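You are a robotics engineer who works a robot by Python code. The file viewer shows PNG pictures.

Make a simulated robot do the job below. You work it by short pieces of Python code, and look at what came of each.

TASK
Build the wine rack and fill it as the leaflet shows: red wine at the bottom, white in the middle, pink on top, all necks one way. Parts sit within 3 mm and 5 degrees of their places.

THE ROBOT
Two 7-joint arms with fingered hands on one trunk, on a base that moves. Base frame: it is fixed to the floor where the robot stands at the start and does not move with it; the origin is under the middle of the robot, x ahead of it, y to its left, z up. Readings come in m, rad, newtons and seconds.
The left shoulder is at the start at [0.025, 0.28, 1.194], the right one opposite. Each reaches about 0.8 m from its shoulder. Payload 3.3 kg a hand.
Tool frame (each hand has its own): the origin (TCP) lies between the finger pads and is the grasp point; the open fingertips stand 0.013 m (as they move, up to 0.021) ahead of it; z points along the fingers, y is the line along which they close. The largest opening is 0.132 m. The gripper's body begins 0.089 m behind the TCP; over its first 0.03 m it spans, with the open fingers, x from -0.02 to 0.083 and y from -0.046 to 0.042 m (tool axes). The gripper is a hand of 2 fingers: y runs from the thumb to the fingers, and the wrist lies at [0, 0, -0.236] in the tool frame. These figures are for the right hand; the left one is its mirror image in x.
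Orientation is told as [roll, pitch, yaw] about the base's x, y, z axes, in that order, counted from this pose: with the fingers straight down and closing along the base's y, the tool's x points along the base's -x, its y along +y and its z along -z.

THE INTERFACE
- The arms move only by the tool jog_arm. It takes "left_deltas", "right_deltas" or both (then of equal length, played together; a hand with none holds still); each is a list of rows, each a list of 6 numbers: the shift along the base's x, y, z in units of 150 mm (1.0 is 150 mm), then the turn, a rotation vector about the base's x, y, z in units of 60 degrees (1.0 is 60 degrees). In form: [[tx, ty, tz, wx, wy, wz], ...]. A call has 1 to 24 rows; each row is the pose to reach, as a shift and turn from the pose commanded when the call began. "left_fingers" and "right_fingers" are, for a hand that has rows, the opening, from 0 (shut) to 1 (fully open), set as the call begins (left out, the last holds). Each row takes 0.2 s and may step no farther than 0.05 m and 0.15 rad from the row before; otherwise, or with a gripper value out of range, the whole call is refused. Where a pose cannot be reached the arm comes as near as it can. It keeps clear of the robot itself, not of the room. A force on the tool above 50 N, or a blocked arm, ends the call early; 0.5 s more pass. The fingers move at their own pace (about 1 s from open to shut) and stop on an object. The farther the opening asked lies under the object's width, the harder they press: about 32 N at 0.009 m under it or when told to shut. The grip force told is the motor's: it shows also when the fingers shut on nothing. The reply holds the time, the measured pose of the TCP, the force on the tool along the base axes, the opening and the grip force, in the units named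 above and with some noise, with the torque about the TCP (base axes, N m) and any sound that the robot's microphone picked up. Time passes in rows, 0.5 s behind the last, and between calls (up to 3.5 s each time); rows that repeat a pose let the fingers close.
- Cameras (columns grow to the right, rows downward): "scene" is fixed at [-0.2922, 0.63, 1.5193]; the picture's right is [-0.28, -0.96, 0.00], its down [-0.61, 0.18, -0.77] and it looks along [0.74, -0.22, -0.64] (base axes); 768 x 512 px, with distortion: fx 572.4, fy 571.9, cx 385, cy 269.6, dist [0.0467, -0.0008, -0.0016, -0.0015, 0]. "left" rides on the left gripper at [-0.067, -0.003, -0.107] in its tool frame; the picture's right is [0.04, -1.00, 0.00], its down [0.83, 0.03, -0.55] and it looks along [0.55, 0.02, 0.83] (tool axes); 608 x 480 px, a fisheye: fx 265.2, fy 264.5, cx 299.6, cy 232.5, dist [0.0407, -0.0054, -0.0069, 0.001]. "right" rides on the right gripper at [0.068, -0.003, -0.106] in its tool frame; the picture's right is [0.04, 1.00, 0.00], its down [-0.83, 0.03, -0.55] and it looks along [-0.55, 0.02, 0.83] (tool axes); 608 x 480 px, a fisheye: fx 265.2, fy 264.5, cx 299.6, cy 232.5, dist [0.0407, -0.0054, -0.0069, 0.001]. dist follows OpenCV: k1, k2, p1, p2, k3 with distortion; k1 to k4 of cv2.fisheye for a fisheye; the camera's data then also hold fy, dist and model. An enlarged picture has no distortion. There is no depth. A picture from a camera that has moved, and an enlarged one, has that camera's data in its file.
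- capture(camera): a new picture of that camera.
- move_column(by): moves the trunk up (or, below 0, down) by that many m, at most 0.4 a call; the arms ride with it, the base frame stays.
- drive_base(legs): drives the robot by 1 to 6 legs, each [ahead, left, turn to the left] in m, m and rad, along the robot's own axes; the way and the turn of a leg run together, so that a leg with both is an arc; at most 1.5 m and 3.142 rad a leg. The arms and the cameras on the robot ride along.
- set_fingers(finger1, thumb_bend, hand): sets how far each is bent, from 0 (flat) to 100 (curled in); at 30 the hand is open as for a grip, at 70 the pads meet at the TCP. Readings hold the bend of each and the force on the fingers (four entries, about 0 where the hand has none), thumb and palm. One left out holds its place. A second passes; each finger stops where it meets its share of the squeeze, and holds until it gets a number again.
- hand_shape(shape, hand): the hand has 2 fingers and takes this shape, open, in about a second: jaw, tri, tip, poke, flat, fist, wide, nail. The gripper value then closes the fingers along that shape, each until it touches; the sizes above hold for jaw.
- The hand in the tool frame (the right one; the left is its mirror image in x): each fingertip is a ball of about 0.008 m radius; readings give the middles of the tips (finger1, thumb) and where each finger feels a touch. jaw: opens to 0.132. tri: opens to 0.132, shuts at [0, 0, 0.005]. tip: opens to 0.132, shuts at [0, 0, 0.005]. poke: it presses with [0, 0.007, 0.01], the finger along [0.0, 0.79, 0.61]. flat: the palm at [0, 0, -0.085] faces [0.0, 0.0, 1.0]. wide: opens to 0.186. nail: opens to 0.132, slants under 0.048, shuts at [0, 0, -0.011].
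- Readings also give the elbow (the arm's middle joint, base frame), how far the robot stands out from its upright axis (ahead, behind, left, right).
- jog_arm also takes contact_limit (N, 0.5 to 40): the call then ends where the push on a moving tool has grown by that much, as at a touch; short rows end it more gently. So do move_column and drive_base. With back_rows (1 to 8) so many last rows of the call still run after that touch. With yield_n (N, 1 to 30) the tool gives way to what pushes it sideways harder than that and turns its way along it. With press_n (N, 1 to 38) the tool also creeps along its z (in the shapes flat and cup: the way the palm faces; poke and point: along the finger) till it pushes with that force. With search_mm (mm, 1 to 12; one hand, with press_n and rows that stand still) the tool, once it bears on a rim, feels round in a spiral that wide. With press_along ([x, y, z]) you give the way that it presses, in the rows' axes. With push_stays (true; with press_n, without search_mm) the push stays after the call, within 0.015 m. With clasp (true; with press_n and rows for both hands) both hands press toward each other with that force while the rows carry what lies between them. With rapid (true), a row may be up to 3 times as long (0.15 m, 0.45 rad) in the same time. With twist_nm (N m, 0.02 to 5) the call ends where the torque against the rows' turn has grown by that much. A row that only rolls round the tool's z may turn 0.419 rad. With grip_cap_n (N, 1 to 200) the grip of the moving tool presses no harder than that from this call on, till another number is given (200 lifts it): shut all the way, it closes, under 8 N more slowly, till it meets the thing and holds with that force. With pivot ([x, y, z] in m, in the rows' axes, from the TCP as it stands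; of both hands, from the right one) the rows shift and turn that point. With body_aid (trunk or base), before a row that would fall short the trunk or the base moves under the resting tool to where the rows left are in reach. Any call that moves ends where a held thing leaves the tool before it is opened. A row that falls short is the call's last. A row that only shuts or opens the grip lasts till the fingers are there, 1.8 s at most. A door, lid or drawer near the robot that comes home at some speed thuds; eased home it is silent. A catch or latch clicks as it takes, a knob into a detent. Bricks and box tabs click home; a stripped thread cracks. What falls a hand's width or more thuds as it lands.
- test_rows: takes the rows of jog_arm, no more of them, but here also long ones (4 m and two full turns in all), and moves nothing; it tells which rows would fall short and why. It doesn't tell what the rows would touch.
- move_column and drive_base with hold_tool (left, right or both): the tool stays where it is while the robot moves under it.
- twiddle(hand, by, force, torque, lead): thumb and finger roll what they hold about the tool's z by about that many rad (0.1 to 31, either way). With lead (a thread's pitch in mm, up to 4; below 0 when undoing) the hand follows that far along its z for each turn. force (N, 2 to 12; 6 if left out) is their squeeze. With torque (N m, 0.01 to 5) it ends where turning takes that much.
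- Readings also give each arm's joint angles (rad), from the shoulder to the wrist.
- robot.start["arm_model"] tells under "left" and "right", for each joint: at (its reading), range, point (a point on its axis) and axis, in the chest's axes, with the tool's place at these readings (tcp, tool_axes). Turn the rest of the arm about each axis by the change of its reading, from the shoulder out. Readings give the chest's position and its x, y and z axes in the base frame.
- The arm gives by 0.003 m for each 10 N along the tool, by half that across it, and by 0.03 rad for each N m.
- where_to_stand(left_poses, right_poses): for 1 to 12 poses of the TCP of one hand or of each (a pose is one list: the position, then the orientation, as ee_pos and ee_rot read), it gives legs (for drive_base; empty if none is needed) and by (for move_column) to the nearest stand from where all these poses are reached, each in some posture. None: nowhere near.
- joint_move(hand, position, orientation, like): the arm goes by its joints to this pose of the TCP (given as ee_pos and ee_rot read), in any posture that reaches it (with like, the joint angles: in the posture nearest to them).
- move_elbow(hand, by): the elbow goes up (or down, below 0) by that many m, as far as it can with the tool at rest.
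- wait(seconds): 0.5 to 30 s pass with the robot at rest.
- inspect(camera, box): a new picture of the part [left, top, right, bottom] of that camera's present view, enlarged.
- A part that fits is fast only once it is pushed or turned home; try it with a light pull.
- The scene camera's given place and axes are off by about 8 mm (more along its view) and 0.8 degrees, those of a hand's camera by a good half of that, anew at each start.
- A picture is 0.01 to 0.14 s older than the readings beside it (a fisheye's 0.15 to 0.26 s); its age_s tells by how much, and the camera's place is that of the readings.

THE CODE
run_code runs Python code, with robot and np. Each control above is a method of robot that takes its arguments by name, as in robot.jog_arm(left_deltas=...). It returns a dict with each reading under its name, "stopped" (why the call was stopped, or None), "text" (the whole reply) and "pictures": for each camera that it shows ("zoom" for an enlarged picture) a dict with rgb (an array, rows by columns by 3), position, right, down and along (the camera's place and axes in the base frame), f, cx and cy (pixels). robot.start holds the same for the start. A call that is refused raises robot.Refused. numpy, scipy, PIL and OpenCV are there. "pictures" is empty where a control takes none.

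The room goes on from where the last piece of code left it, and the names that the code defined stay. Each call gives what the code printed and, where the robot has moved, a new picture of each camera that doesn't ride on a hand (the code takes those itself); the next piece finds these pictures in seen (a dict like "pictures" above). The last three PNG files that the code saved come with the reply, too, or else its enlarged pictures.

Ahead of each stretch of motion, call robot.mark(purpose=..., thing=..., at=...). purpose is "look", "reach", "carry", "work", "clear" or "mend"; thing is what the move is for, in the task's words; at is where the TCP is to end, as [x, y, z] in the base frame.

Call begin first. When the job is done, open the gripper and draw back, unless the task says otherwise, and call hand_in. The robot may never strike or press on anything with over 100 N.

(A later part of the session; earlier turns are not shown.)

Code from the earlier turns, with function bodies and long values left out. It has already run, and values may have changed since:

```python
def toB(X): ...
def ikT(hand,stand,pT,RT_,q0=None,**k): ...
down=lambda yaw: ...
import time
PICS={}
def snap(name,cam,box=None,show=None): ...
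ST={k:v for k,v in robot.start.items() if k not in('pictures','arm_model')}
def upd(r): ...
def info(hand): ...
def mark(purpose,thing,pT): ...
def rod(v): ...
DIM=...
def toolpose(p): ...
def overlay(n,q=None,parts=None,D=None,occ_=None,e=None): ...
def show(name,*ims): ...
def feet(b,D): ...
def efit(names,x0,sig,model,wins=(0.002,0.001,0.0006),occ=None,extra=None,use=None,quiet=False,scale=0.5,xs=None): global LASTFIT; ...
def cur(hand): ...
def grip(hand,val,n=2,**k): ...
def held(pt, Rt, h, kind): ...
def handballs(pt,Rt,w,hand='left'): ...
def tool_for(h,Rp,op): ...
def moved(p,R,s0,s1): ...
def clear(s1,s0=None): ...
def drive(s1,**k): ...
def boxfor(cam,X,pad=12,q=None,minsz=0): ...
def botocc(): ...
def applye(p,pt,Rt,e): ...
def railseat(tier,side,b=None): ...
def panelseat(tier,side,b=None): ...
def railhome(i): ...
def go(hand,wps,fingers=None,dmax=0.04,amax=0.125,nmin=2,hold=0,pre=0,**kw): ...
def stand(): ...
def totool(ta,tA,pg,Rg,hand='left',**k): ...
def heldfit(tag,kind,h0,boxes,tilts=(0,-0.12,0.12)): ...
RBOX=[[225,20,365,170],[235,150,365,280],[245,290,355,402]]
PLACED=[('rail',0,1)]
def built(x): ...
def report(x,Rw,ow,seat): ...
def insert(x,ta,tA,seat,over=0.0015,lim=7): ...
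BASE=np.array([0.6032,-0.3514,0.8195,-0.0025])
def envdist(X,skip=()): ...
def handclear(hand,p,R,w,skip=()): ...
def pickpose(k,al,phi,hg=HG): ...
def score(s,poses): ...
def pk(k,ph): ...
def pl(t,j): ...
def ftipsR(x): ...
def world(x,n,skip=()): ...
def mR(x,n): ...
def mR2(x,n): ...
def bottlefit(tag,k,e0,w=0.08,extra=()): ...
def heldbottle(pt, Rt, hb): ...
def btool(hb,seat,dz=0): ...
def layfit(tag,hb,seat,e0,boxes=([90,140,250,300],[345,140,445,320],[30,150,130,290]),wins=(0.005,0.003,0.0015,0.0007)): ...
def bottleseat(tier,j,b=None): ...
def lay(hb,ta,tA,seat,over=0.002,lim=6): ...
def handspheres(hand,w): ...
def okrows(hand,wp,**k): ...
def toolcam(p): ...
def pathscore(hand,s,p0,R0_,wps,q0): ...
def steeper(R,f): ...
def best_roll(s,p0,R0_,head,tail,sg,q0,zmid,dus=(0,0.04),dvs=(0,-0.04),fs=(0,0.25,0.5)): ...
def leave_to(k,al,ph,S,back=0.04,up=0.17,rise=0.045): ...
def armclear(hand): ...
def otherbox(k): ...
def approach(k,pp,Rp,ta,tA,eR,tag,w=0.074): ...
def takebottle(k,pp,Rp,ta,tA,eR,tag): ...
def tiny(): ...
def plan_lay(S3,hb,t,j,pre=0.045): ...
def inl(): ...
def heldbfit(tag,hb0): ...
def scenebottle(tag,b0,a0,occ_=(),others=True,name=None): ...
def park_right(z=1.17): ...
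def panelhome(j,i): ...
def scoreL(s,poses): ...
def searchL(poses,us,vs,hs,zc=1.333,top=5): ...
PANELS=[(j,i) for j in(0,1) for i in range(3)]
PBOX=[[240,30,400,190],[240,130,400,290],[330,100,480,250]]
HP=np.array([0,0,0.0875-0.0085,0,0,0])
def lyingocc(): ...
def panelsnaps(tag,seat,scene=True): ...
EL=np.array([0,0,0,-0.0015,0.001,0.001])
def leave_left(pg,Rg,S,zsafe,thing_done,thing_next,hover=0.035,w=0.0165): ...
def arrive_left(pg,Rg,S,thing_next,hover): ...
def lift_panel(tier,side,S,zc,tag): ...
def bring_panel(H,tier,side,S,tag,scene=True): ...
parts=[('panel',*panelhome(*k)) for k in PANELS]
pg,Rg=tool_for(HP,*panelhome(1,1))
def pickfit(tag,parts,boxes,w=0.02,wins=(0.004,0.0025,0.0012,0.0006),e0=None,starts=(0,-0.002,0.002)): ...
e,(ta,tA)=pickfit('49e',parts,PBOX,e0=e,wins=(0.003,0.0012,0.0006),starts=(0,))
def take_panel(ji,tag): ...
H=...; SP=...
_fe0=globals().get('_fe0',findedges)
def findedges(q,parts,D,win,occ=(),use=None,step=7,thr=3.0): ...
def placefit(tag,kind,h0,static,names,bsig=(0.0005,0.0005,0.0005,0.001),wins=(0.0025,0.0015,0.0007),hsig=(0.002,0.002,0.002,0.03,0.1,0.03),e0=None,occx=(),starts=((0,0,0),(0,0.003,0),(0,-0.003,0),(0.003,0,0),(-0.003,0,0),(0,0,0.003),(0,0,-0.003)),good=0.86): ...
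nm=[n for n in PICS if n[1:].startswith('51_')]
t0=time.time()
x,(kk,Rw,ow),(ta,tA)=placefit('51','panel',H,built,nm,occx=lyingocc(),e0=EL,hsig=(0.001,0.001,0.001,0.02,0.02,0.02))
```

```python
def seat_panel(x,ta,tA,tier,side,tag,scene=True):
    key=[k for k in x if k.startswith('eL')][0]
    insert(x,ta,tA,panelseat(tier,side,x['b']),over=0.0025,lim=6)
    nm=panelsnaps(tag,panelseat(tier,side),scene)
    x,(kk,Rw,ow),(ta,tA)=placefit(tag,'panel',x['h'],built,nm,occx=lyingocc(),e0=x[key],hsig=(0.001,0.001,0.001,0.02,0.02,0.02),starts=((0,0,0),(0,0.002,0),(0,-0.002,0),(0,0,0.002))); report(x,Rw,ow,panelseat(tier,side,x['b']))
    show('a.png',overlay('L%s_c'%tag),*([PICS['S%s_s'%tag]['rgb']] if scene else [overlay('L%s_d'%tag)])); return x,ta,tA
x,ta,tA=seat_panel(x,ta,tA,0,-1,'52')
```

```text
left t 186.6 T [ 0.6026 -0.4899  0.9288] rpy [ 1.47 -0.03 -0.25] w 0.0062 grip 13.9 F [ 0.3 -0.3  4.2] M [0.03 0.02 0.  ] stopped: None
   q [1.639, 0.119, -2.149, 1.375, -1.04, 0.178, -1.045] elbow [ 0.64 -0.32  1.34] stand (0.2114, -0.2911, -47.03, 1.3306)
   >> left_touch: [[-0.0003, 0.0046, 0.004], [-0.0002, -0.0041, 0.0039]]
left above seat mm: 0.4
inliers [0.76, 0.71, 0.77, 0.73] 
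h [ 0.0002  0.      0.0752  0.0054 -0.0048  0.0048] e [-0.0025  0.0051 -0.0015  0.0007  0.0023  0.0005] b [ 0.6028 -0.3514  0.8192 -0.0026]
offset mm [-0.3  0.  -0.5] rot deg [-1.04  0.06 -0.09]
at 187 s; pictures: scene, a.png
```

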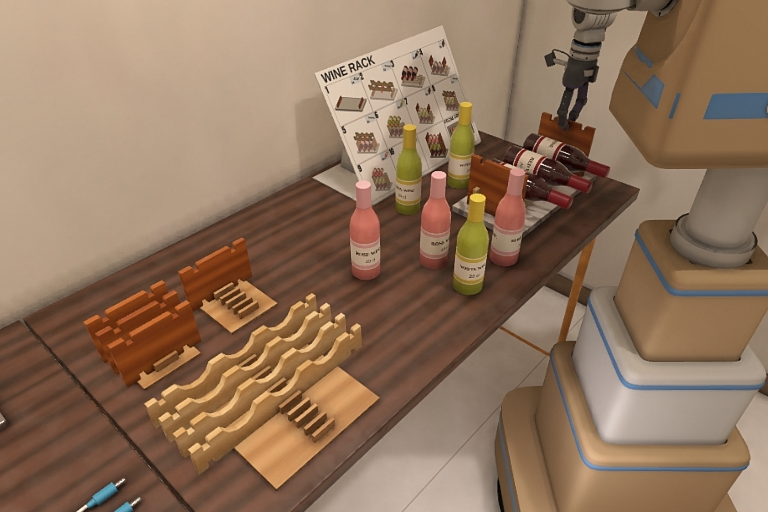

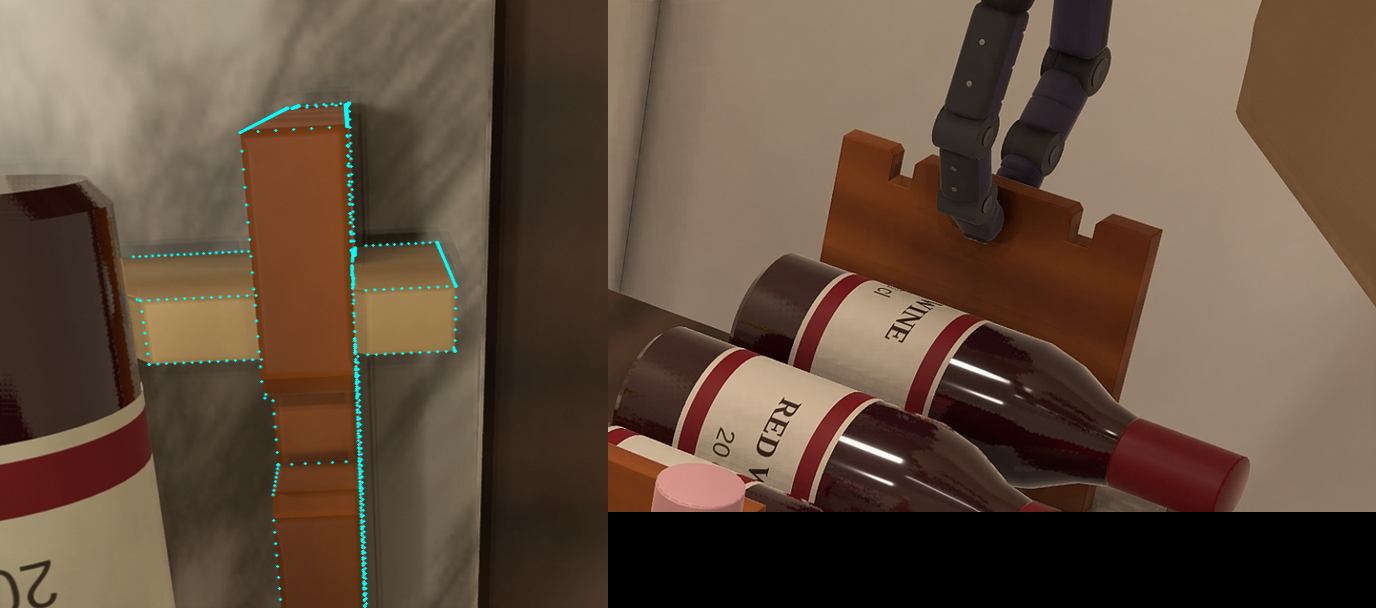

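```python
PLACED.append(('panel',0,-1)); RAILS=[2,3,4,5]
HR=np.array([0,0,0.0252,0,0,0]); RPB=[[250,10,390,150],[250,110,390,250],[260,260,380,380]]
def take_rail(i,tag):
    pg,Rg=tool_for(HR,*railhome(i)); parts=[('rail',*railhome(k)) for k in RAILS]
    e,(ta,tA)=pickfit(tag+'a',parts,RPB,e0=EL,starts=(0,)); print('off',(pg-ta)*1000)
    if inl()<0.6: raise Exception('poor fit')
    bias=-0.0005 if i+1 in RAILS else 0
    totool(ta,tA,pg+[bias,0,0],Rg,dmax=0.008,contact_limit=3)
    e,(ta,tA)=pickfit(tag+'b',parts,RPB,e0=e,wins=(0.003,0.0012,0.0006),starts=(0,)); print('off',(pg-ta)*1000,ST['left_finger forces'])
    d=pg-ta
    if np.abs(d[:2]).max()>0.003 or d[2]<-0.0018 or d[2]>0.0035: raise Exception('off')
    grip('left',0,grip_cap_n=14); RAILS.remove(i)
def lift_rail(tier,side,S,zc,tag):
    Rs,os_=railseat(tier,side); p,R=cur('left'); pc_,Rc_=moved([os_[0],os_[1],zc],down(90),S,stand()); print(pc_)
    wp=[(p+[0,0,0.035],None),(p+[0,0,0.09],None),(pc_,Rc_)]
    okrows('left',wp); mark('carry','rail',os_+[0,0,0.029]); go('left',wp,dmax=0.03)
    H=heldfit(tag,'rail',[0,0,0.024,0,0,0],RBOX,tilts=(0,-0.09,0.06)); show('a.png',overlay('L%s_2'%tag),overlay('L%s_3'%tag)); return H
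SK=(0.15,0.08,-8,1.331)
pg,Rg=tool_for(HR,*railhome(2))
print(clear(SK))
leave_left(pg,Rg,SK,1.06,'side panel','rail')
snap('S53_0','scene',[440,100,620,240],'c.png')
arrive_left(pg,Rg,SK,'rail',0.025)
take_rail(2,'54')
SR=(0.18,-0.27,-45,1.331)
H=lift_rail(1,1,SR,1.075,'55')
```

```text
leg clearance 0.071, column to table edge 0.058
err 0.000 mg 0.21 j2max 0.93 q [ 2.16  0.93 -2.22  2.08 -1.26  0.2  -0.36] {'hand': (0.027, 'panel5', 0), 'arm': (0.215, 'panel5', 0), 'held': (9,)}
left t 192.1 T [ 0.7044 -0.2881  1.0593] rpy [-0.17 -0.3  51.42] w 0.0213 grip 0.1 F [-0.3 -0.1  1. ] M [0.   0.   0.01] stopped: None
   q [2.061, 0.948, -2.105, 2.059, -1.33, 0.178, -0.365] elbow [ 0.71 -0.09  1.41] stand (0.2114, -0.2911, -47.03, 1.3304)
leg clearance 0.071, column to table edge 0.058
drove to (0.1417, 0.0761, -7.55, 1.3314) t 195.2 None
left t 196.9 T [0.5521 0.3899 0.864 ] rpy [ 0.19 -0.12 90.39] w 0.0213 grip 0.2 F [ 0.9  0.  -0.2] M [-0.01 -0.03  0.01] stopped: None
   q [1.489, 0.764, -2.178, 1.576, -0.906, -0.066, -0.625] elbow [0.44 0.51 1.3 ] stand (0.1418, 0.0759, -7.55, 1.3305)
   e [ 0.0008  0.0011  0.     -0.0012 -0.0006  0.0033] inliers 0.88 sd [0.0001 0.0001 0.0002]
off [  0.5194   1.7303 -29.6652]
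left t 198.7 T [0.55   0.3905 0.8336] rpy [-0.27  0.37 90.3 ] w 0.0213 grip 0.0 F [0.1 0.1 0.6] M [-0.01 -0.02 -0.02] stopped: None
   q [1.405, 0.738, -2.183, 1.491, -0.827, -0.073, -0.668] elbow [0.44 0.5  1.28] stand (0.1418, 0.0759, -7.55, 1.3305)
   e [0.0009 0.0009 0.0017 0.0012 0.0014 0.0013] inliers 0.87 sd [0.0001 0.0001 0.0002]
off [ 0.0742 -0.8412  2.6913] [0.1, 0.0, 0.0, 0.0, 0.0, 0.0]
left t 199.8 T [0.552  0.391  0.8344] rpy [-0.42  0.31 90.34] w 0.0086 grip 10.4 F [2.1 0.5 4.1] M [ 0.02 -0.05  0.  ] stopped: None
   q [1.408, 0.74, -2.182, 1.494, -0.829, -0.075, -0.668] elbow [0.44 0.5  1.28] stand (0.1418, 0.0759, -7.55, 1.3305)
   >> left_touch: [-, [-0.0003, -0.0072, 0.0115]]
   fingers [0.0, 0.1, 0.1, 0.0, 4.0, 0.1] [[-0.0002, 0.0161, 0.0046], [0.0003, -0.0099, 0.0048]]
[0.5574 0.2916 1.0745]
left t 203.2 T [0.5591 0.2932 1.0728] rpy [  0.09  -0.31 127.33] w 0.0086 grip 14.0 F [-0.3  0.4 -0.9] M [-0.   -0.02 -0.01] stopped: None
   q [2.026, 0.593, -2.066, 1.861, -1.246, 0.29, 0.433] elbow [0.45 0.46 1.43] stand (0.1418, 0.0759, -7.55, 1.3328)
   >> left_touch: [[-0.0006, 0.0056, 0.0035], [0.0001, -0.0029, 0.0038]]
held [ 0.0017  0.0001  0.0224  0.0073 -0.0114 -0.0001] inliers 0.81 sd [0.     0.0003 0.0004 0.0034 0.0014 0.0004]
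at 203 s; pictures: scene, c.png, a.png
```

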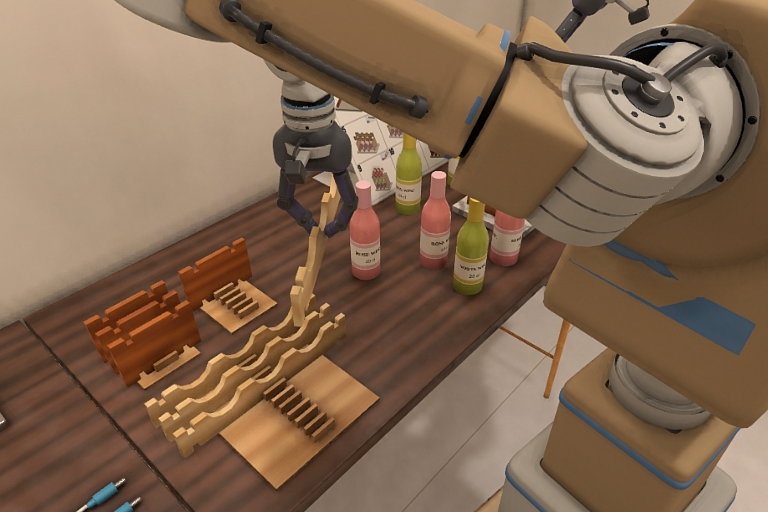

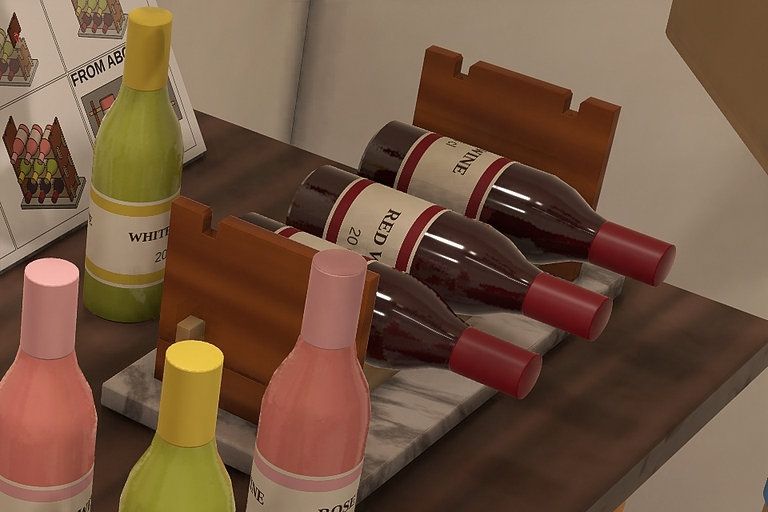

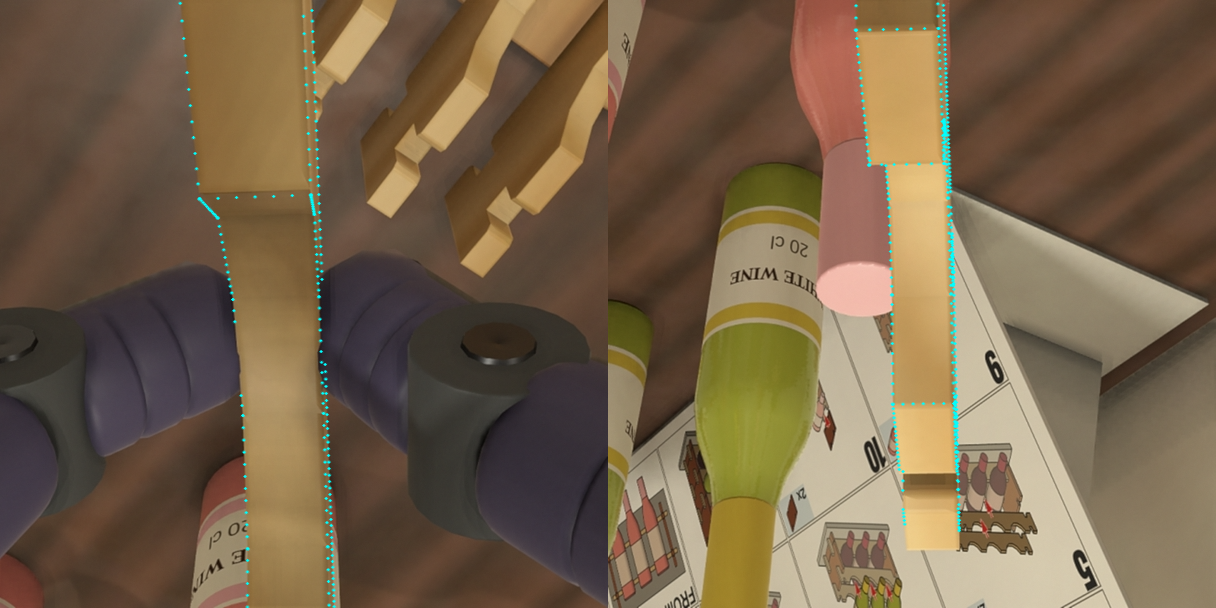

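```python
def built(x):
    b=x['b']; out=feet(b,DIM); top=max([t for k,t,s in PLACED if k=='panel'],default=-1); ln=x.get('lean',(0,0)); sh=x.get('sh',(0,0))
    for k,t,s in PLACED:
        R,o=(railseat if k=='rail' else panelseat)(t,s,b)
        if k=='panel' and t==top:
            A=rod([ln[0 if s>0 else 1],0,0]); c=o+[0,0,0.012]; R=A@R; o=c+A@(o-c)+[sh[0 if s>0 else 1],0,0]
        out.append((k,R,o))
    return out
def placefit(tag,kind,h0,static,names,bsig=(0.0005,0.0005,0.0005,0.001),wins=(0.0025,0.0015,0.0007),hsig=(0.002,0.002,0.002,0.03,0.1,0.03),e0=None,occx=(),starts=((0,0,0),(0,0.003,0),(0,-0.003,0),(0.003,0,0),(-0.003,0,0),(0,0,0.003),(0,0,-0.003)),good=0.84,lean=False):
    pl=PICS[[n for n in names if n[0]=='L'][0]]; pt,Rt=toolpose(pl); key='eL'+tag
    def model(x,n):
        a,A=applye(pl,pt,Rt,x[key]); return [held(a,A,x['h'],kind)]+static(x),DIM
    e0=np.zeros(6) if e0 is None else e0; best=None; log=[]
    x0={'h':h0,'b':BASE,key:e0}; sig={'h':hsig,'b':bsig,key:(0.004,)*6}
    if lean: x0.update(lean=np.zeros(2),sh=np.zeros(2)); sig.update(lean=0.012,sh=0.0004)
    for s in starts:
        es=(e0 if best is None else best[1][key])+np.r_[0,0,0,s]
        ob2=handballs(*applye(pl,pt,Rt,es),0.006)+botocc()+list(occx)
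        x,sd=efit(names,x0,sig,model,wins=wins,occ=lambda n:ob2,xs={key:es},quiet=True); sc=inl(); log.append(round(float(sc),2))
        if best is None or sc>best[0]: best=(sc,x,LASTFIT,sd)
        if sc>good and len(log)>=3: break
    x=best[1]; globals()['LASTFIT']=best[2]
    print('inliers',log,'\nh',x['h'],'e',x[key],'b',x['b'],*(('lean',x['lean'],best[3]['lean'],'sh',x['sh']) if lean else ())); return x,model(x,None)[0][0],applye(pl,pt,Rt,x[key])
def railtarget(x,tier,side):
    R,o=railseat(tier,side,x['b']); ln=x.get('lean',np.zeros(2)); sh=x.get('sh',np.zeros(2))
    return rod([0,0,-(sh[0]-sh[1])/0.27])@R,o+[sh.mean(),-ln.mean()*0.07,0]
def railsnaps(tag,z,scene=True):
    snap('L%s_a'%tag,'left',[225,20,365,170]); snap('L%s_b'%tag,'left',[235,150,365,280]); snap('L%s_c'%tag,'left',[215,250,385,402]); snap('L%s_t'%tag,'left',[150,0,280,50]); snap('L%s_u'%tag,'left',[300,0,430,50])
    if scene:
        snap('S%s_r'%tag,'scene',boxfor('scene',[[0.53,-0.5,z],[0.67,-0.5,z],[0.67,-0.5,z+0.09],[0.53,-0.5,z+0.09]],pad=5))
        snap('S%s_l'%tag,'scene',boxfor('scene',[[0.53,-0.2,z],[0.67,-0.2,z],[0.67,-0.22,z+0.09],[0.53,-0.22,z+0.09]],pad=5))
    return [n for n in PICS if n[1:].startswith(tag+'_') and n[-1]!='0']
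def bring_rail(H,tier,side,S,tag,scene=True):
    drive(S); Rs,os_=railseat(tier,side); pg,Rg=tool_for(H,Rs,os_+[0,0,0.035])
    okrows('left',[(pg,Rg),(pg-[0,0,0.037],None)]); go('left',[(pg,Rg)],dmax=0.03)
    nm=railsnaps(tag,os_[2]-0.01,scene)
    x,(kk,Rw,ow),(ta,tA)=placefit(tag,'rail',H,built,nm,occx=lyingocc(),e0=EL,hsig=(0.001,0.001,0.001,0.02,0.02,0.02),lean=True); report(x,Rw,ow,railtarget(x,tier,side))
    show('a.png',overlay('L%s_c'%tag),overlay('L%s_t'%tag if side>0 else 'L%s_u'%tag))
    if scene: show('b.png',overlay('S%s_r'%tag),overlay('S%s_l'%tag))
    return x,ta,tA
x,ta,tA=bring_rail(H,1,1,SR,'56')
```

```text
leg clearance 0.110, column to table edge 0.086
drove to (0.1733, -0.2693, -44.97, 1.3331) t 205.6 None
left t 207.7 T [ 0.6409 -0.3545  0.9764] rpy [ 0.54  0.28 89.77] w 0.0086 grip 13.7 F [-0.5 -0.1 -0.6] M [-0.03  0.02  0.  ] stopped: None
   q [1.777, 0.576, -2.121, 1.765, -1.098, 0.087, 0.374] elbow [ 0.67 -0.17  1.37] stand (0.1734, -0.2688, -44.85, 1.334)
   >> left_touch: [[-0.0003, 0.0065, 0.0036], [0.0004, -0.0027, 0.0045]]
inliers [0.69, 0.67, 0.69, 0.68, 0.59, 0.69, 0.69] 
h [ 0.0017  0.0008  0.023  -0.003  -0.012   0.0004] e [ 0.0029 -0.0042 -0.0002 -0.0008  0.0031  0.0005] b [ 0.6031 -0.3512  0.8196 -0.0017] lean [0.0011 0.0039] [0.0016 0.0028] sh [ 0.0002 -0.0002]
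offset mm [  2.    0.5 -35.4] rot deg [0.29 0.39 0.05]
at 208 s; pictures: scene, a.png, b.png
```

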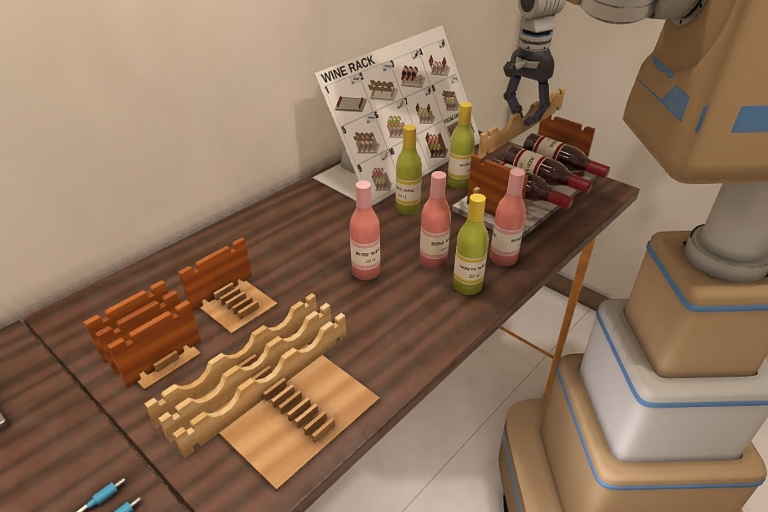

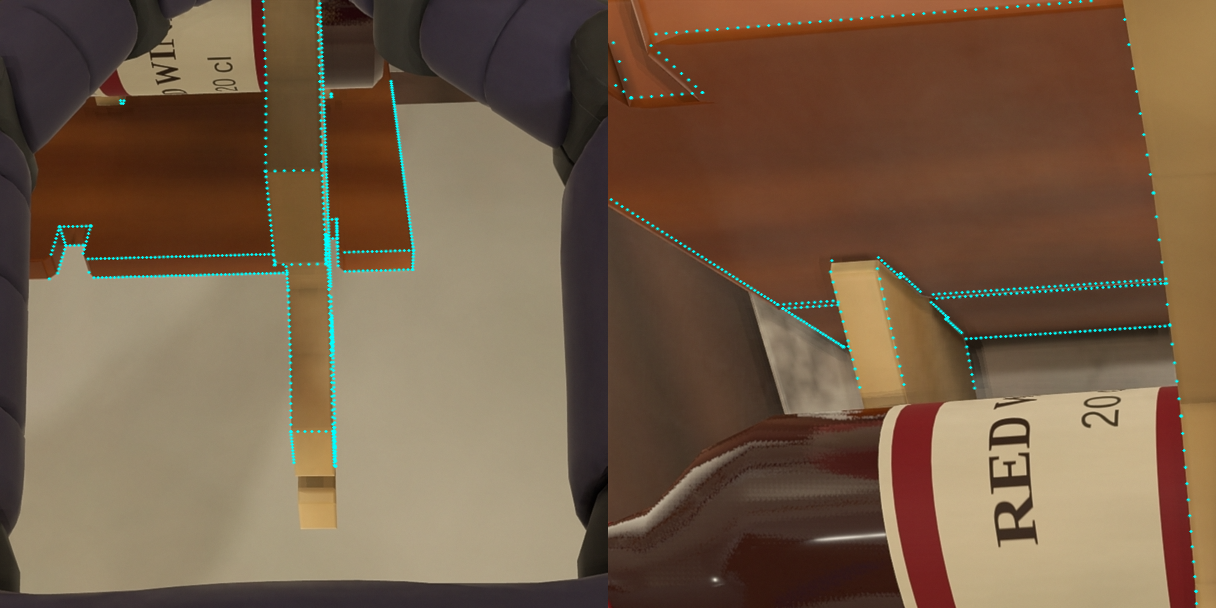

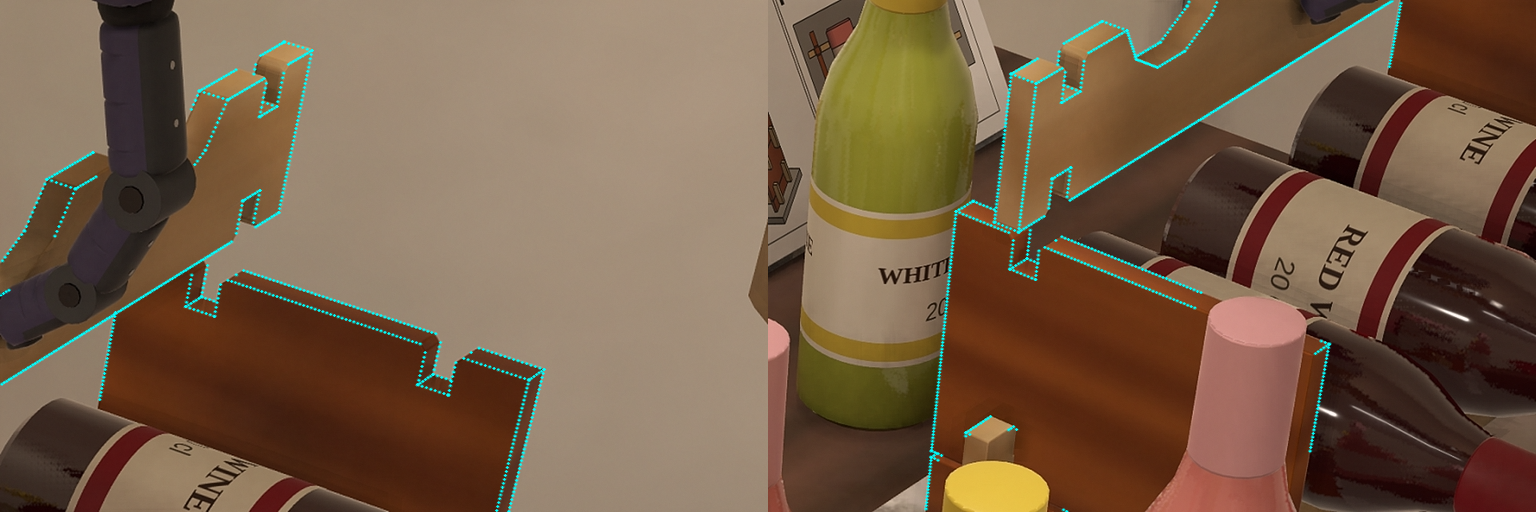

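```python
def seat_rail(x,ta,tA,tier,side,tag,scene=True):
    key=[k for k in x if k.startswith('eL')][0]
    insert(x,ta,tA,railtarget(x,tier,side),over=0.0025,lim=6)
    nm=railsnaps(tag,railseat(tier,side)[1][2]-0.01,scene)
    x,(kk,Rw,ow),(ta,tA)=placefit(tag,'rail',x['h'],built,nm,occx=lyingocc(),e0=x[key],hsig=(0.001,0.001,0.001,0.02,0.02,0.02),starts=((0,0,0),(0,0,0.002),(0,0,-0.002))); report(x,Rw,ow,railseat(tier,side,x['b']))
    if scene: show('a.png',PICS['S%s_r'%tag]['rgb'],PICS['S%s_l'%tag]['rgb'])
    else: show('a.png',overlay('L%s_c'%tag))
    return x,ta,tA
x,ta,tA=seat_rail(x,ta,tA,1,1,'57')
```

```text
left t 210.1 T [ 0.6442 -0.3543  0.9395] rpy [ 0.98 -0.17 89.72] w 0.0087 grip 14.2 F [ 0.4 -0.1  2.5] M [0.02 0.03 0.01] stopped: None
   q [1.681, 0.548, -2.159, 1.674, -1.028, 0.052, 0.321] elbow [ 0.67 -0.18  1.35] stand (0.1734, -0.2688, -44.85, 1.3348)
   >> left_touch: [[-0.0005, 0.006, 0.0036], [-0.0008, -0.0025, 0.0042]]
left above seat mm: -1.5
inliers [0.72, 0.71, 0.72] 
h [ 0.0017  0.0005  0.0231 -0.0006 -0.0132  0.0011] e [-0.002   0.0003  0.0007 -0.0013  0.0037  0.0014] b [ 0.603  -0.3512  0.8197 -0.0027]
offset mm [-0.1  0.1  0.4] rot deg [-0.02 -0.25  0.02]
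at 210 s; pictures: scene, a.png
```

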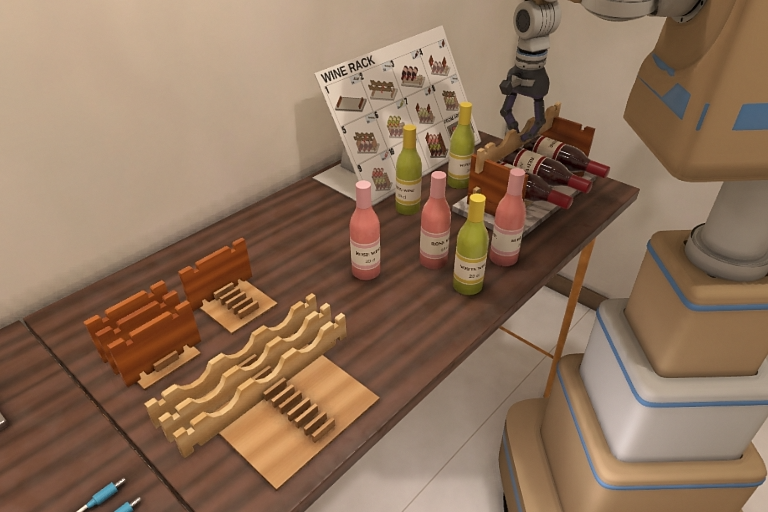

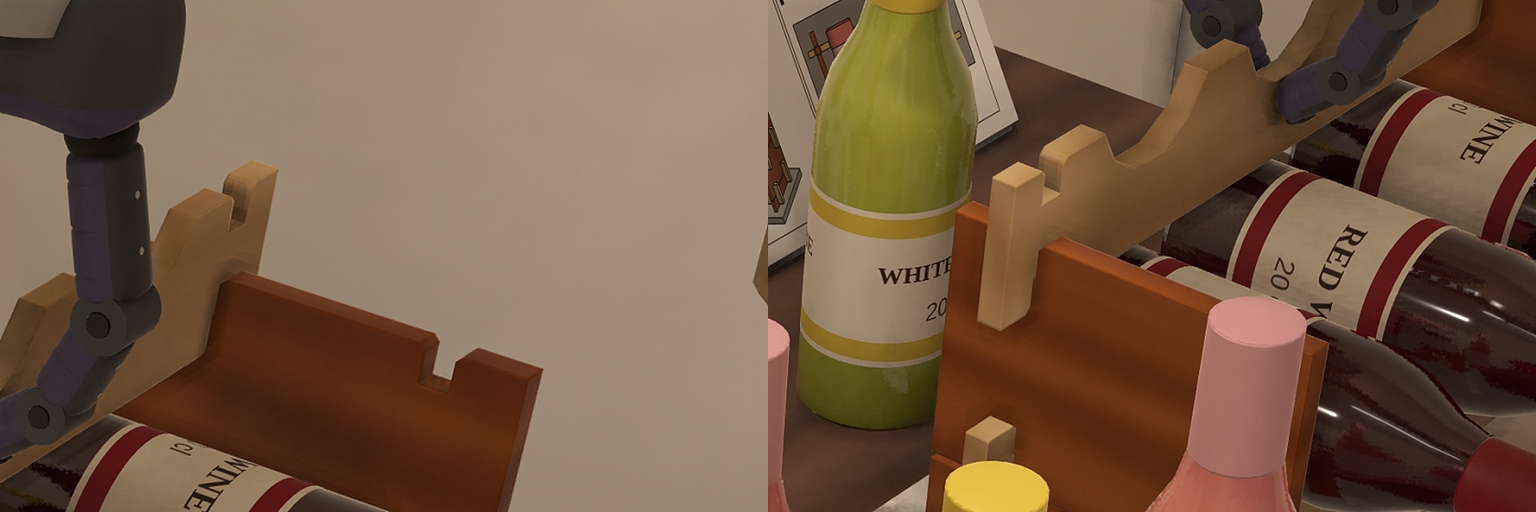

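```python
PLACED.append(('rail',1,1))
def pinch(corr,cap=14):
    row=[float(a) for a in np.r_[toB(corr)/0.15,0,0,0]]
    upd(robot.jog_arm(left_deltas=[row]*3,left_fingers=0.0,grip_cap_n=cap)); info('left'); f=ST['left_finger forces']; print('   fingers',f)
    if min(f[0],f[4])<6: upd(robot.wait(seconds=0.5)); f=ST['left_finger forces']; print('   fingers',f)
    if min(f[0],f[4])<6: raise Exception('not pinched')
HR=np.array([0,0,0.025,0,0,0])
def take_rail(i,tag):
    pg,Rg=tool_for(HR,*railhome(i)); parts=[('rail',*railhome(k)) for k in RAILS]
    e,(ta,tA)=pickfit(tag+'a',parts,RPB,e0=EL,starts=(0,)); print('off',(pg-ta)*1000)
    if inl()<0.6: raise Exception('poor fit')
    totool(ta,tA,pg+[-0.0005 if i+1 in RAILS else 0,0,0.001],Rg,dmax=0.008,contact_limit=3)
    e,(ta,tA)=pickfit(tag+'b',parts,RPB,e0=e,wins=(0.003,0.0012,0.0006),starts=(0,)); d=pg-ta; print('off',d*1000,ST['left_finger forces'])
    if np.abs(d).max()>0.0045: raise Exception('off')
    pinch(d*[1,0,1] if np.abs(d[[0,2]]).max()>0.001 else d*0); RAILS.remove(i)
SK=(0.18,0.08,-8,1.333)
pg,Rg=tool_for(HR,*railhome(3))
leave_left(pg,Rg,SK,1.06,'rail','rail')
arrive_left(pg,Rg,SK,'rail',0.025)
take_rail(3,'58')
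SR=(0.15,-0.27,-42,1.333)
H=lift_rail(1,-1,SR,1.075,'59')
x,ta,tA=bring_rail(H,1,-1,SR,'60')
```

```text
err 0.000 mg 0.22 j2max 0.92 q [ 2.16  0.92 -2.23  2.05 -1.25  0.2  -0.37] {'hand': (0.016, 'rail6', 0), 'arm': (0.191, 'white3', 0), 'held': (9,)}
left t 213.2 T [ 0.6691 -0.2519  1.0605] rpy [-0.01  0.23 53.7 ] w 0.017 grip 0.0 F [-0.2  0.3  1.9] M [-0.01 -0.01  0.03] stopped: None
   q [2.135, 0.934, -2.222, 2.066, -1.251, 0.195, -0.36] elbow [ 0.67 -0.05  1.42] stand (0.1734, -0.2688, -44.85, 1.3338)
leg clearance 0.115, column to table edge 0.078
drove to (0.1861, 0.0813, -8.99, 1.3338) t 215.9 None
left t 218.4 T [0.5855 0.3941 0.8623] rpy [-0.2   0.   90.32] w 0.017 grip 0.0 F [-0.6  0.1  0.4] M [ 0.   -0.01 -0.01] stopped: None
   q [1.445, 0.845, -2.129, 1.653, -0.916, -0.14, -0.62] elbow [0.49 0.52 1.3 ] stand (0.1862, 0.0808, -9.1, 1.3358)
   e [-0.0003 -0.0011 -0.0004 -0.0002 -0.0016  0.0016] inliers 0.84 sd [0.0001 0.0001 0.0002]
off [  1.7797  -1.0564 -26.5261]
left t 219.9 T [0.5873 0.3917 0.8371] rpy [-0.06  0.1  90.18] w 0.017 grip 0.1 F [-1.4  0.4 -0.2] M [ 0.   -0.04 -0.01] stopped: None
   q [1.372, 0.799, -2.133, 1.562, -0.857, -0.136, -0.653] elbow [0.49 0.51 1.27] stand (0.1862, 0.0808, -9.1, 1.3358)
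   e [ 0.0014 -0.0002  0.0022 -0.0011 -0.0003  0.0031] inliers 0.83 sd [0.0001 0.0001 0.0002]
off [ 0.8566 -0.1498 -2.747 ] [0.0, 0.0, 0.0, 0.1, 0.0, 0.1]
left t 221.1 T [0.5862 0.3927 0.8359] rpy [ 0.32 -0.02 90.28] w 0.0024 grip 13.9 F [-2.2  0.4  5.7] M [ 0.    0.13 -0.03] stopped: None
   q [1.368, 0.791, -2.133, 1.543, -0.859, -0.124, -0.658] elbow [0.49 0.51 1.28] stand (0.1862, 0.0808, -9.1, 1.3363)
   >> left_touch: [[-0.0001, 0.0113, 0.0137], [-0.0001, -0.0096, 0.0127]]
   fingers [18.7, 0.1, 0.1, 0.1, 13.3, 0.1]
[0.5791 0.2381 1.0783]
left t 224.4 T [0.5826 0.2367 1.0777] rpy [  0.12   0.18 122.99] w 0.0025 grip 13.9 F [-0.2 -0.3 -0.2] M [ 0.02 -0.01  0.01] stopped: None
   q [2.0, 0.49, -1.974, 1.943, -1.25, 0.274, 0.586] elbow [0.52 0.43 1.44] stand (0.1862, 0.0808, -9.1, 1.3339)
   >> left_touch: [[-0.0001, 0.0058, 0.0046], [-0.0004, -0.0027, 0.0058]]
held [ 0.0018  0.0008  0.0232  0.0024 -0.1184  0.0014] inliers 0.88 sd [0.0001 0.0003 0.0003 0.0029 0.0015 0.0004]
leg clearance 0.133, column to table edge 0.091
drove to (0.1482, -0.2766, -42.22, 1.3338) t 227.1 None
left t 228.9 T [ 0.5687 -0.3489  0.9767] rpy [ 6.45  0.08 89.89] w 0.0021 grip 13.9 F [ 0.4 -0.3 -1.2] M [-0.   -0.04  0.01] stopped: None
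   q [1.735, 0.531, -2.061, 1.785, -1.096, 0.152, 0.4] elbow [ 0.63 -0.16  1.37] stand (0.1483, -0.2764, -42.1, 1.3339)
   >> left_touch: [[0.0004, 0.0062, 0.0048], [0.0006, -0.0034, 0.0046]]
inliers [0.77, 0.74, 0.77, 0.74, 0.74, 0.76, 0.76] 
h [ 0.0017  0.0007  0.0229  0.0038 -0.118   0.0019] e [-0.0024 -0.0014  0.0002 -0.0012  0.0039 -0.0005] b [ 0.6032 -0.351   0.8196 -0.0026] lean [0.0013 0.0034] [0.0019 0.0025] sh [-0.0001 -0.0001]
offset mm [ -0.4  -5.  -35.2] rot deg [-0.    0.39 -0.14]
at 229 s; pictures: scene, a.png, b.png
```

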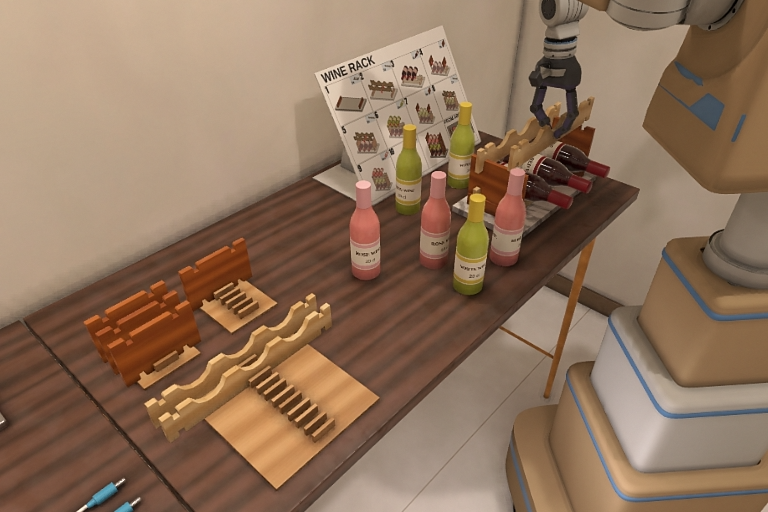

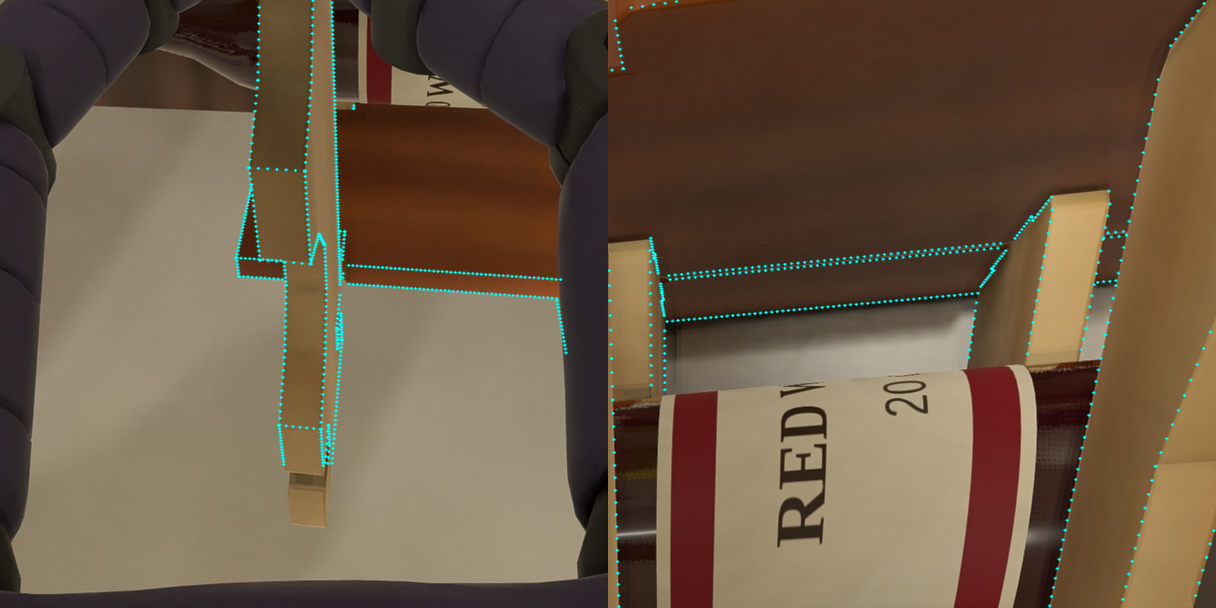

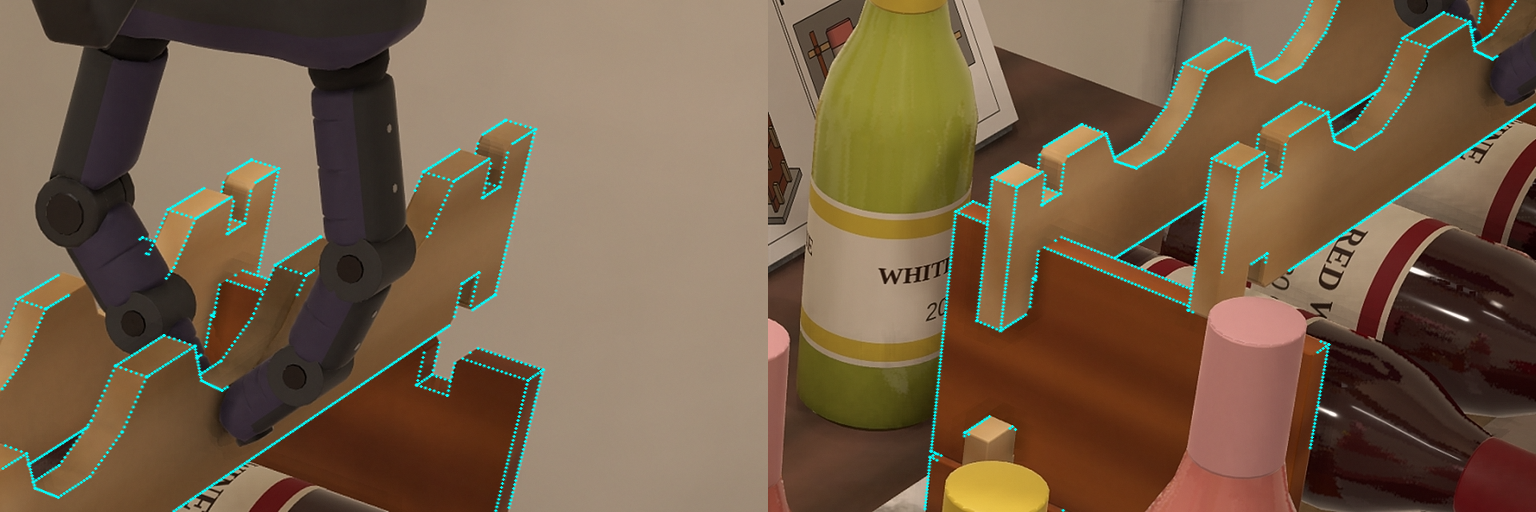

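```python
x,ta,tA=seat_rail(x,ta,tA,1,-1,'61')
```

```text
left t 231.8 T [ 0.5679 -0.354   0.9406] rpy [ 7.02  0.21 89.59] w 0.0034 grip 14.0 F [-0.4  0.7  1.6] M [ 0.04 -0.05 -0.01] stopped: stopped in row 11 (left hand): the force on the tool changed by as much as was asked; the commanded pose now lies on the row's line, as far along as the tool got
   q [1.627, 0.485, -2.093, 1.676, -1.026, 0.106, 0.335] elbow [ 0.63 -0.17  1.34] stand (0.1483, -0.2764, -42.1, 1.3421)
   >> left_touch: [[-0.0002, 0.0057, 0.0049], [0.0004, -0.0029, 0.0051]]
left above seat mm: -0.8
inliers [0.74, 0.75, 0.74] 
h [ 0.0015  0.0003  0.0221  0.007  -0.1245  0.0079] e [-0.0045  0.0023 -0.0035 -0.0007  0.0021 -0.0006] b [ 0.6025 -0.3518  0.8201 -0.0021]
offset mm [0.1 1.  0.4] rot deg [ 0.03 -0.02  0.06]
at 232 s; pictures: scene, a.png
```

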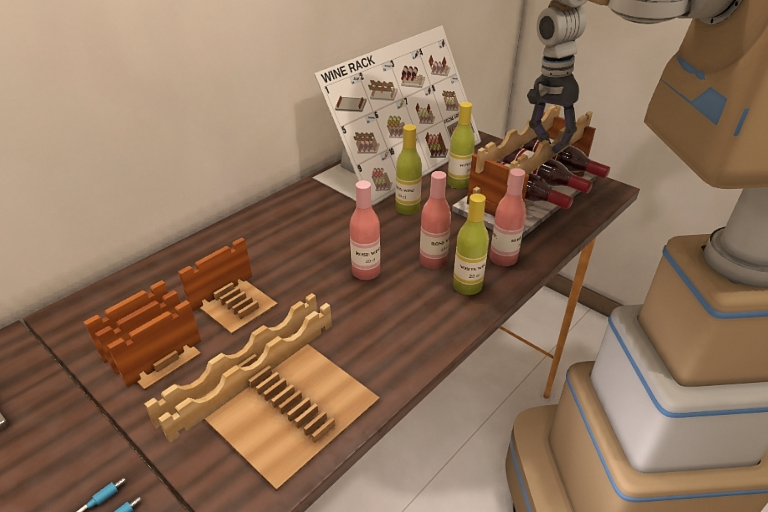

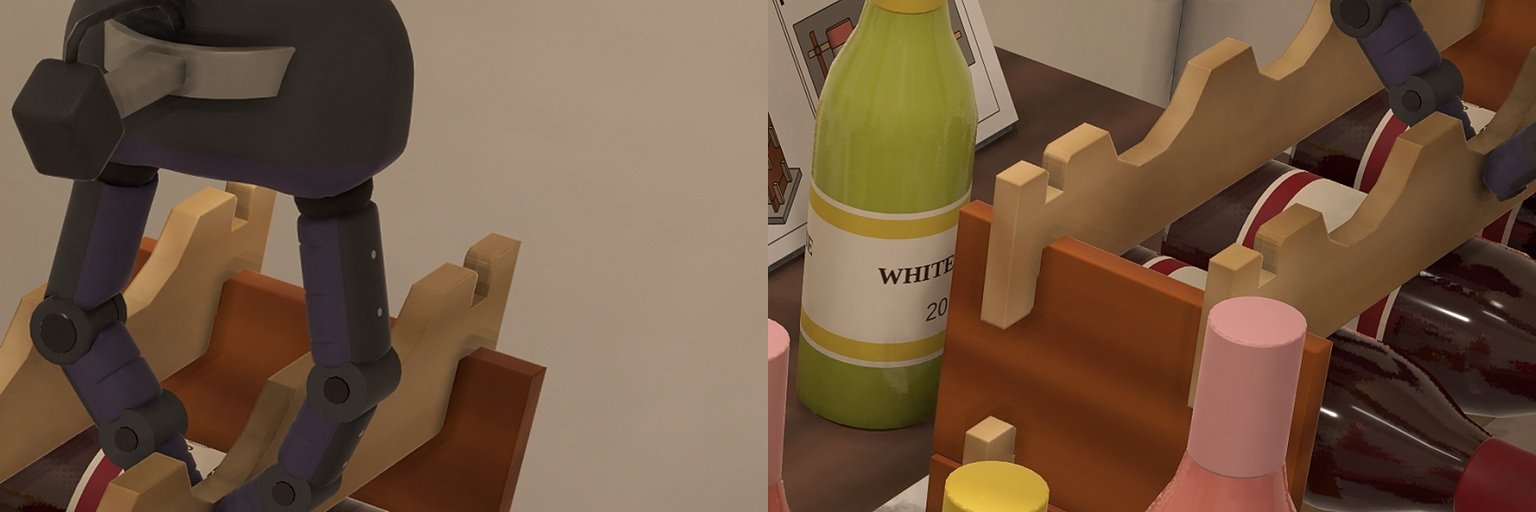

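```python
PLACED.append(('rail',1,-1))
def scan(k,sk,phs,als=(52,)):
    for al in als:
        out=[]
        for ph in phs:
            p,R=pickpose(k,al,ph); c=min(handclear('right',p+[0,0,dz],R,0.074,skip=(k,)+sk) for dz in(0,0.04,0.08)); out.append('%d:%.3f %s'%(ph,c[0],c[1]))
        print(k,al,' | '.join(out))
scan('white3',(),range(-100,111,10),(52,60))
scan('white1',(),range(-40,100,10))
scan('white2',(),range(-60,130,10))
tiny()
```

```text
white3 52 -100:-0.007 white1 | -90:-0.005 white1 | -80:0.008 white1 | -70:0.018 lying0+1 | -60:0.013 panel4 | -50:-0.004 panel4 | -40:-0.020 panel4 | -30:-0.021 rail6 | -20:-0.016 rail6 | -10:-0.015 rail6 | 0:-0.013 rail6 | 10:-0.015 rail6 | 20:-0.016 rail6 | 30:-0.021 rail6 | 40:-0.014 rail6 | 50:0.002 rail6 | 60:0.016 lying0-1 | 70:0.024 lying0+1 | 80:0.027 lying0+1 | 90:0.029 lying0+0 | 100:0.033 lying0+1 | 110:0.035 lying0+1
white3 60 -100:0.005 white1 | -90:0.007 white1 | -80:0.018 white1 | -70:0.021 lying0+1 | -60:0.010 panel4 | -50:-0.009 panel4 | -40:-0.017 panel4 | -30:-0.020 rail6 | -20:-0.021 rail6 | -10:-0.017 rail6 | 0:-0.016 rail6 | 10:-0.018 rail6 | 20:-0.021 rail6 | 30:-0.020 rail6 | 40:-0.008 rail6 | 50:0.007 rail6 | 60:0.022 lying0+1 | 70:0.026 lying0+1 | 80:0.027 lying0+1 | 90:0.030 lying0+1 | 100:0.033 lying0+1 | 110:0.035 lying0+1
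white1 52 -40:0.021 pink2 | -30:0.019 pink2 | -20:0.028 pink2 | -10:0.042 pink2 | 0:0.038 rail6 | 10:0.025 rail6 | 20:0.004 rail6 | 30:-0.007 rail6 | 40:-0.017 panel4 | 50:-0.003 panel4 | 60:0.018 panel4 | 70:0.004 white3 | 80:-0.007 white3 | 90:-0.005 white3
white2 52 -60:0.029 pink2 | -50:0.037 pink2 | -40:0.044 pink2 | -30:0.041 pink3 | -20:0.037 pink3 | -10:0.034 pink3 | 0:0.031 pink3 | 10:0.025 pink3 | 20:0.020 pink3 | 30:0.017 pink3 | 40:0.018 pink3 | 50:0.012 pink3 | 60:0.001 pink3 | 70:-0.007 pink3 | 80:-0.020 pink3 | 90:-0.025 pink3 | 100:-0.020 pink3 | 110:-0.004 pink3 | 120:-0.002 pink2
at 232 s; pictures: none, as the robot has not moved
```

```python
def armdist(pts,skip=()):
    X=np.vstack([np.linspace(pts[1],pts[3],6),np.linspace(pts[3],pts[5],6)]); rr=np.r_[[0.09]*6,np.linspace(0.09,0.06,6)]
    return min(float((d-rr).min()) for k,d in envdist(X,skip).items())
def search2(poses,us,vs,hs,zc=1.34,top=5,skip=()):
    out=[]
    for u in us:
        for v in vs:
            for h in hs:
                s=(u,v,h,zc); c=clear(s,(u,v,h+1e-3,zc)).split()
                if float(c[2][:-1])<0.045 or float(c[-1])<0.04: continue
                m=9; a=None
                for p,R,q0 in poses:
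                    q,err,mg,pts=ikT('right',s,p,R,q0,iters=22)
                    if err>0.001: m=-1; break
                    m=min(m,mg,q[3]-0.45,1.3-q[1]); a=pts if a is None else a
                if m>0.1: out.append((round(float(m),2),float(u),float(v),h,round(armdist(a,skip),3)))
    out.sort(reverse=True); return out[:top]
print('white3',search2(pk('white3',80),(0.14,0.18,0.22),(-0.28,-0.22,-0.16,-0.1),(0,15,30),skip=('white3',)))
print('white1',search2(pk('white1',-8),(0.1,0.14,0.18,0.22),(-0.04,0.02,0.08,0.14),(-15,0,15),skip=('white1',)))
for ph in(-5,-30): print('white2',ph,search2(pk('white2',ph),(-0.04,0.0,0.04,0.08,0.12),(0.08,0.14,0.2,0.26),(-30,-15,0),skip=('white2',)))
for j in(-1,0,1): print('place',j,search2(pl(1,j),(0.04,0.08,0.12),(-0.32,-0.28,-0.24,-0.2,-0.16,-0.12),(-10,0,10)))
```

```text
white3 [(0.6, 0.22, -0.28, 15, 0.07), (0.46, 0.18, -0.22, 15, 0.07), (0.45, 0.22, -0.22, 15, 0.07), (0.41, 0.18, -0.16, 15, 0.07), (0.36, 0.18, -0.28, 15, 0.07)]
white1 [(0.4, 0.22, 0.14, -15, 0.041), (0.36, 0.1, 0.14, 15, 0.041), (0.34, 0.14, 0.14, 0, 0.041), (0.33, 0.18, 0.14, 0, 0.041), (0.32, 0.22, 0.08, -15, 0.041)]
white2 -5 [(0.39, 0.08, 0.26, -30, 0.133), (0.38, 0.0, 0.26, -15, 0.133), (0.36, 0.04, 0.26, -30, 0.133), (0.36, -0.04, 0.26, -15, 0.133), (0.34, 0.12, 0.26, -30, 0.133)]
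white2 -30 [(0.12, 0.12, 0.26, -15, 0.146), (0.12, 0.12, 0.26, -30, 0.162), (0.11, 0.12, 0.2, -15, 0.139), (0.11, 0.08, 0.26, -15, 0.156), (0.11, 0.08, 0.26, -30, 0.164)]
place -1 [(0.46, 0.04, -0.28, -10, 0.166), (0.39, 0.04, -0.24, -10, 0.166), (0.38, 0.08, -0.24, -10, 0.166), (0.37, 0.04, -0.24, 0, 0.166), (0.37, 0.04, -0.32, -10, 0.166)]
place 0 [(0.46, 0.04, -0.2, -10, 0.166), (0.39, 0.04, -0.16, -10, 0.166), (0.38, 0.08, -0.16, -10, 0.166), (0.37, 0.04, -0.16, 0, 0.166), (0.37, 0.04, -0.24, -10, 0.166)]
place 1 [(0.46, 0.04, -0.12, -10, 0.151), (0.37, 0.04, -0.16, -10, 0.151), (0.33, 0.08, -0.12, -10, 0.151), (0.3, 0.04, -0.12, 0, 0.151), (0.25, 0.08, -0.16, -10, 0.151)]
at 232 s; pictures: none, as the robot has not moved
```

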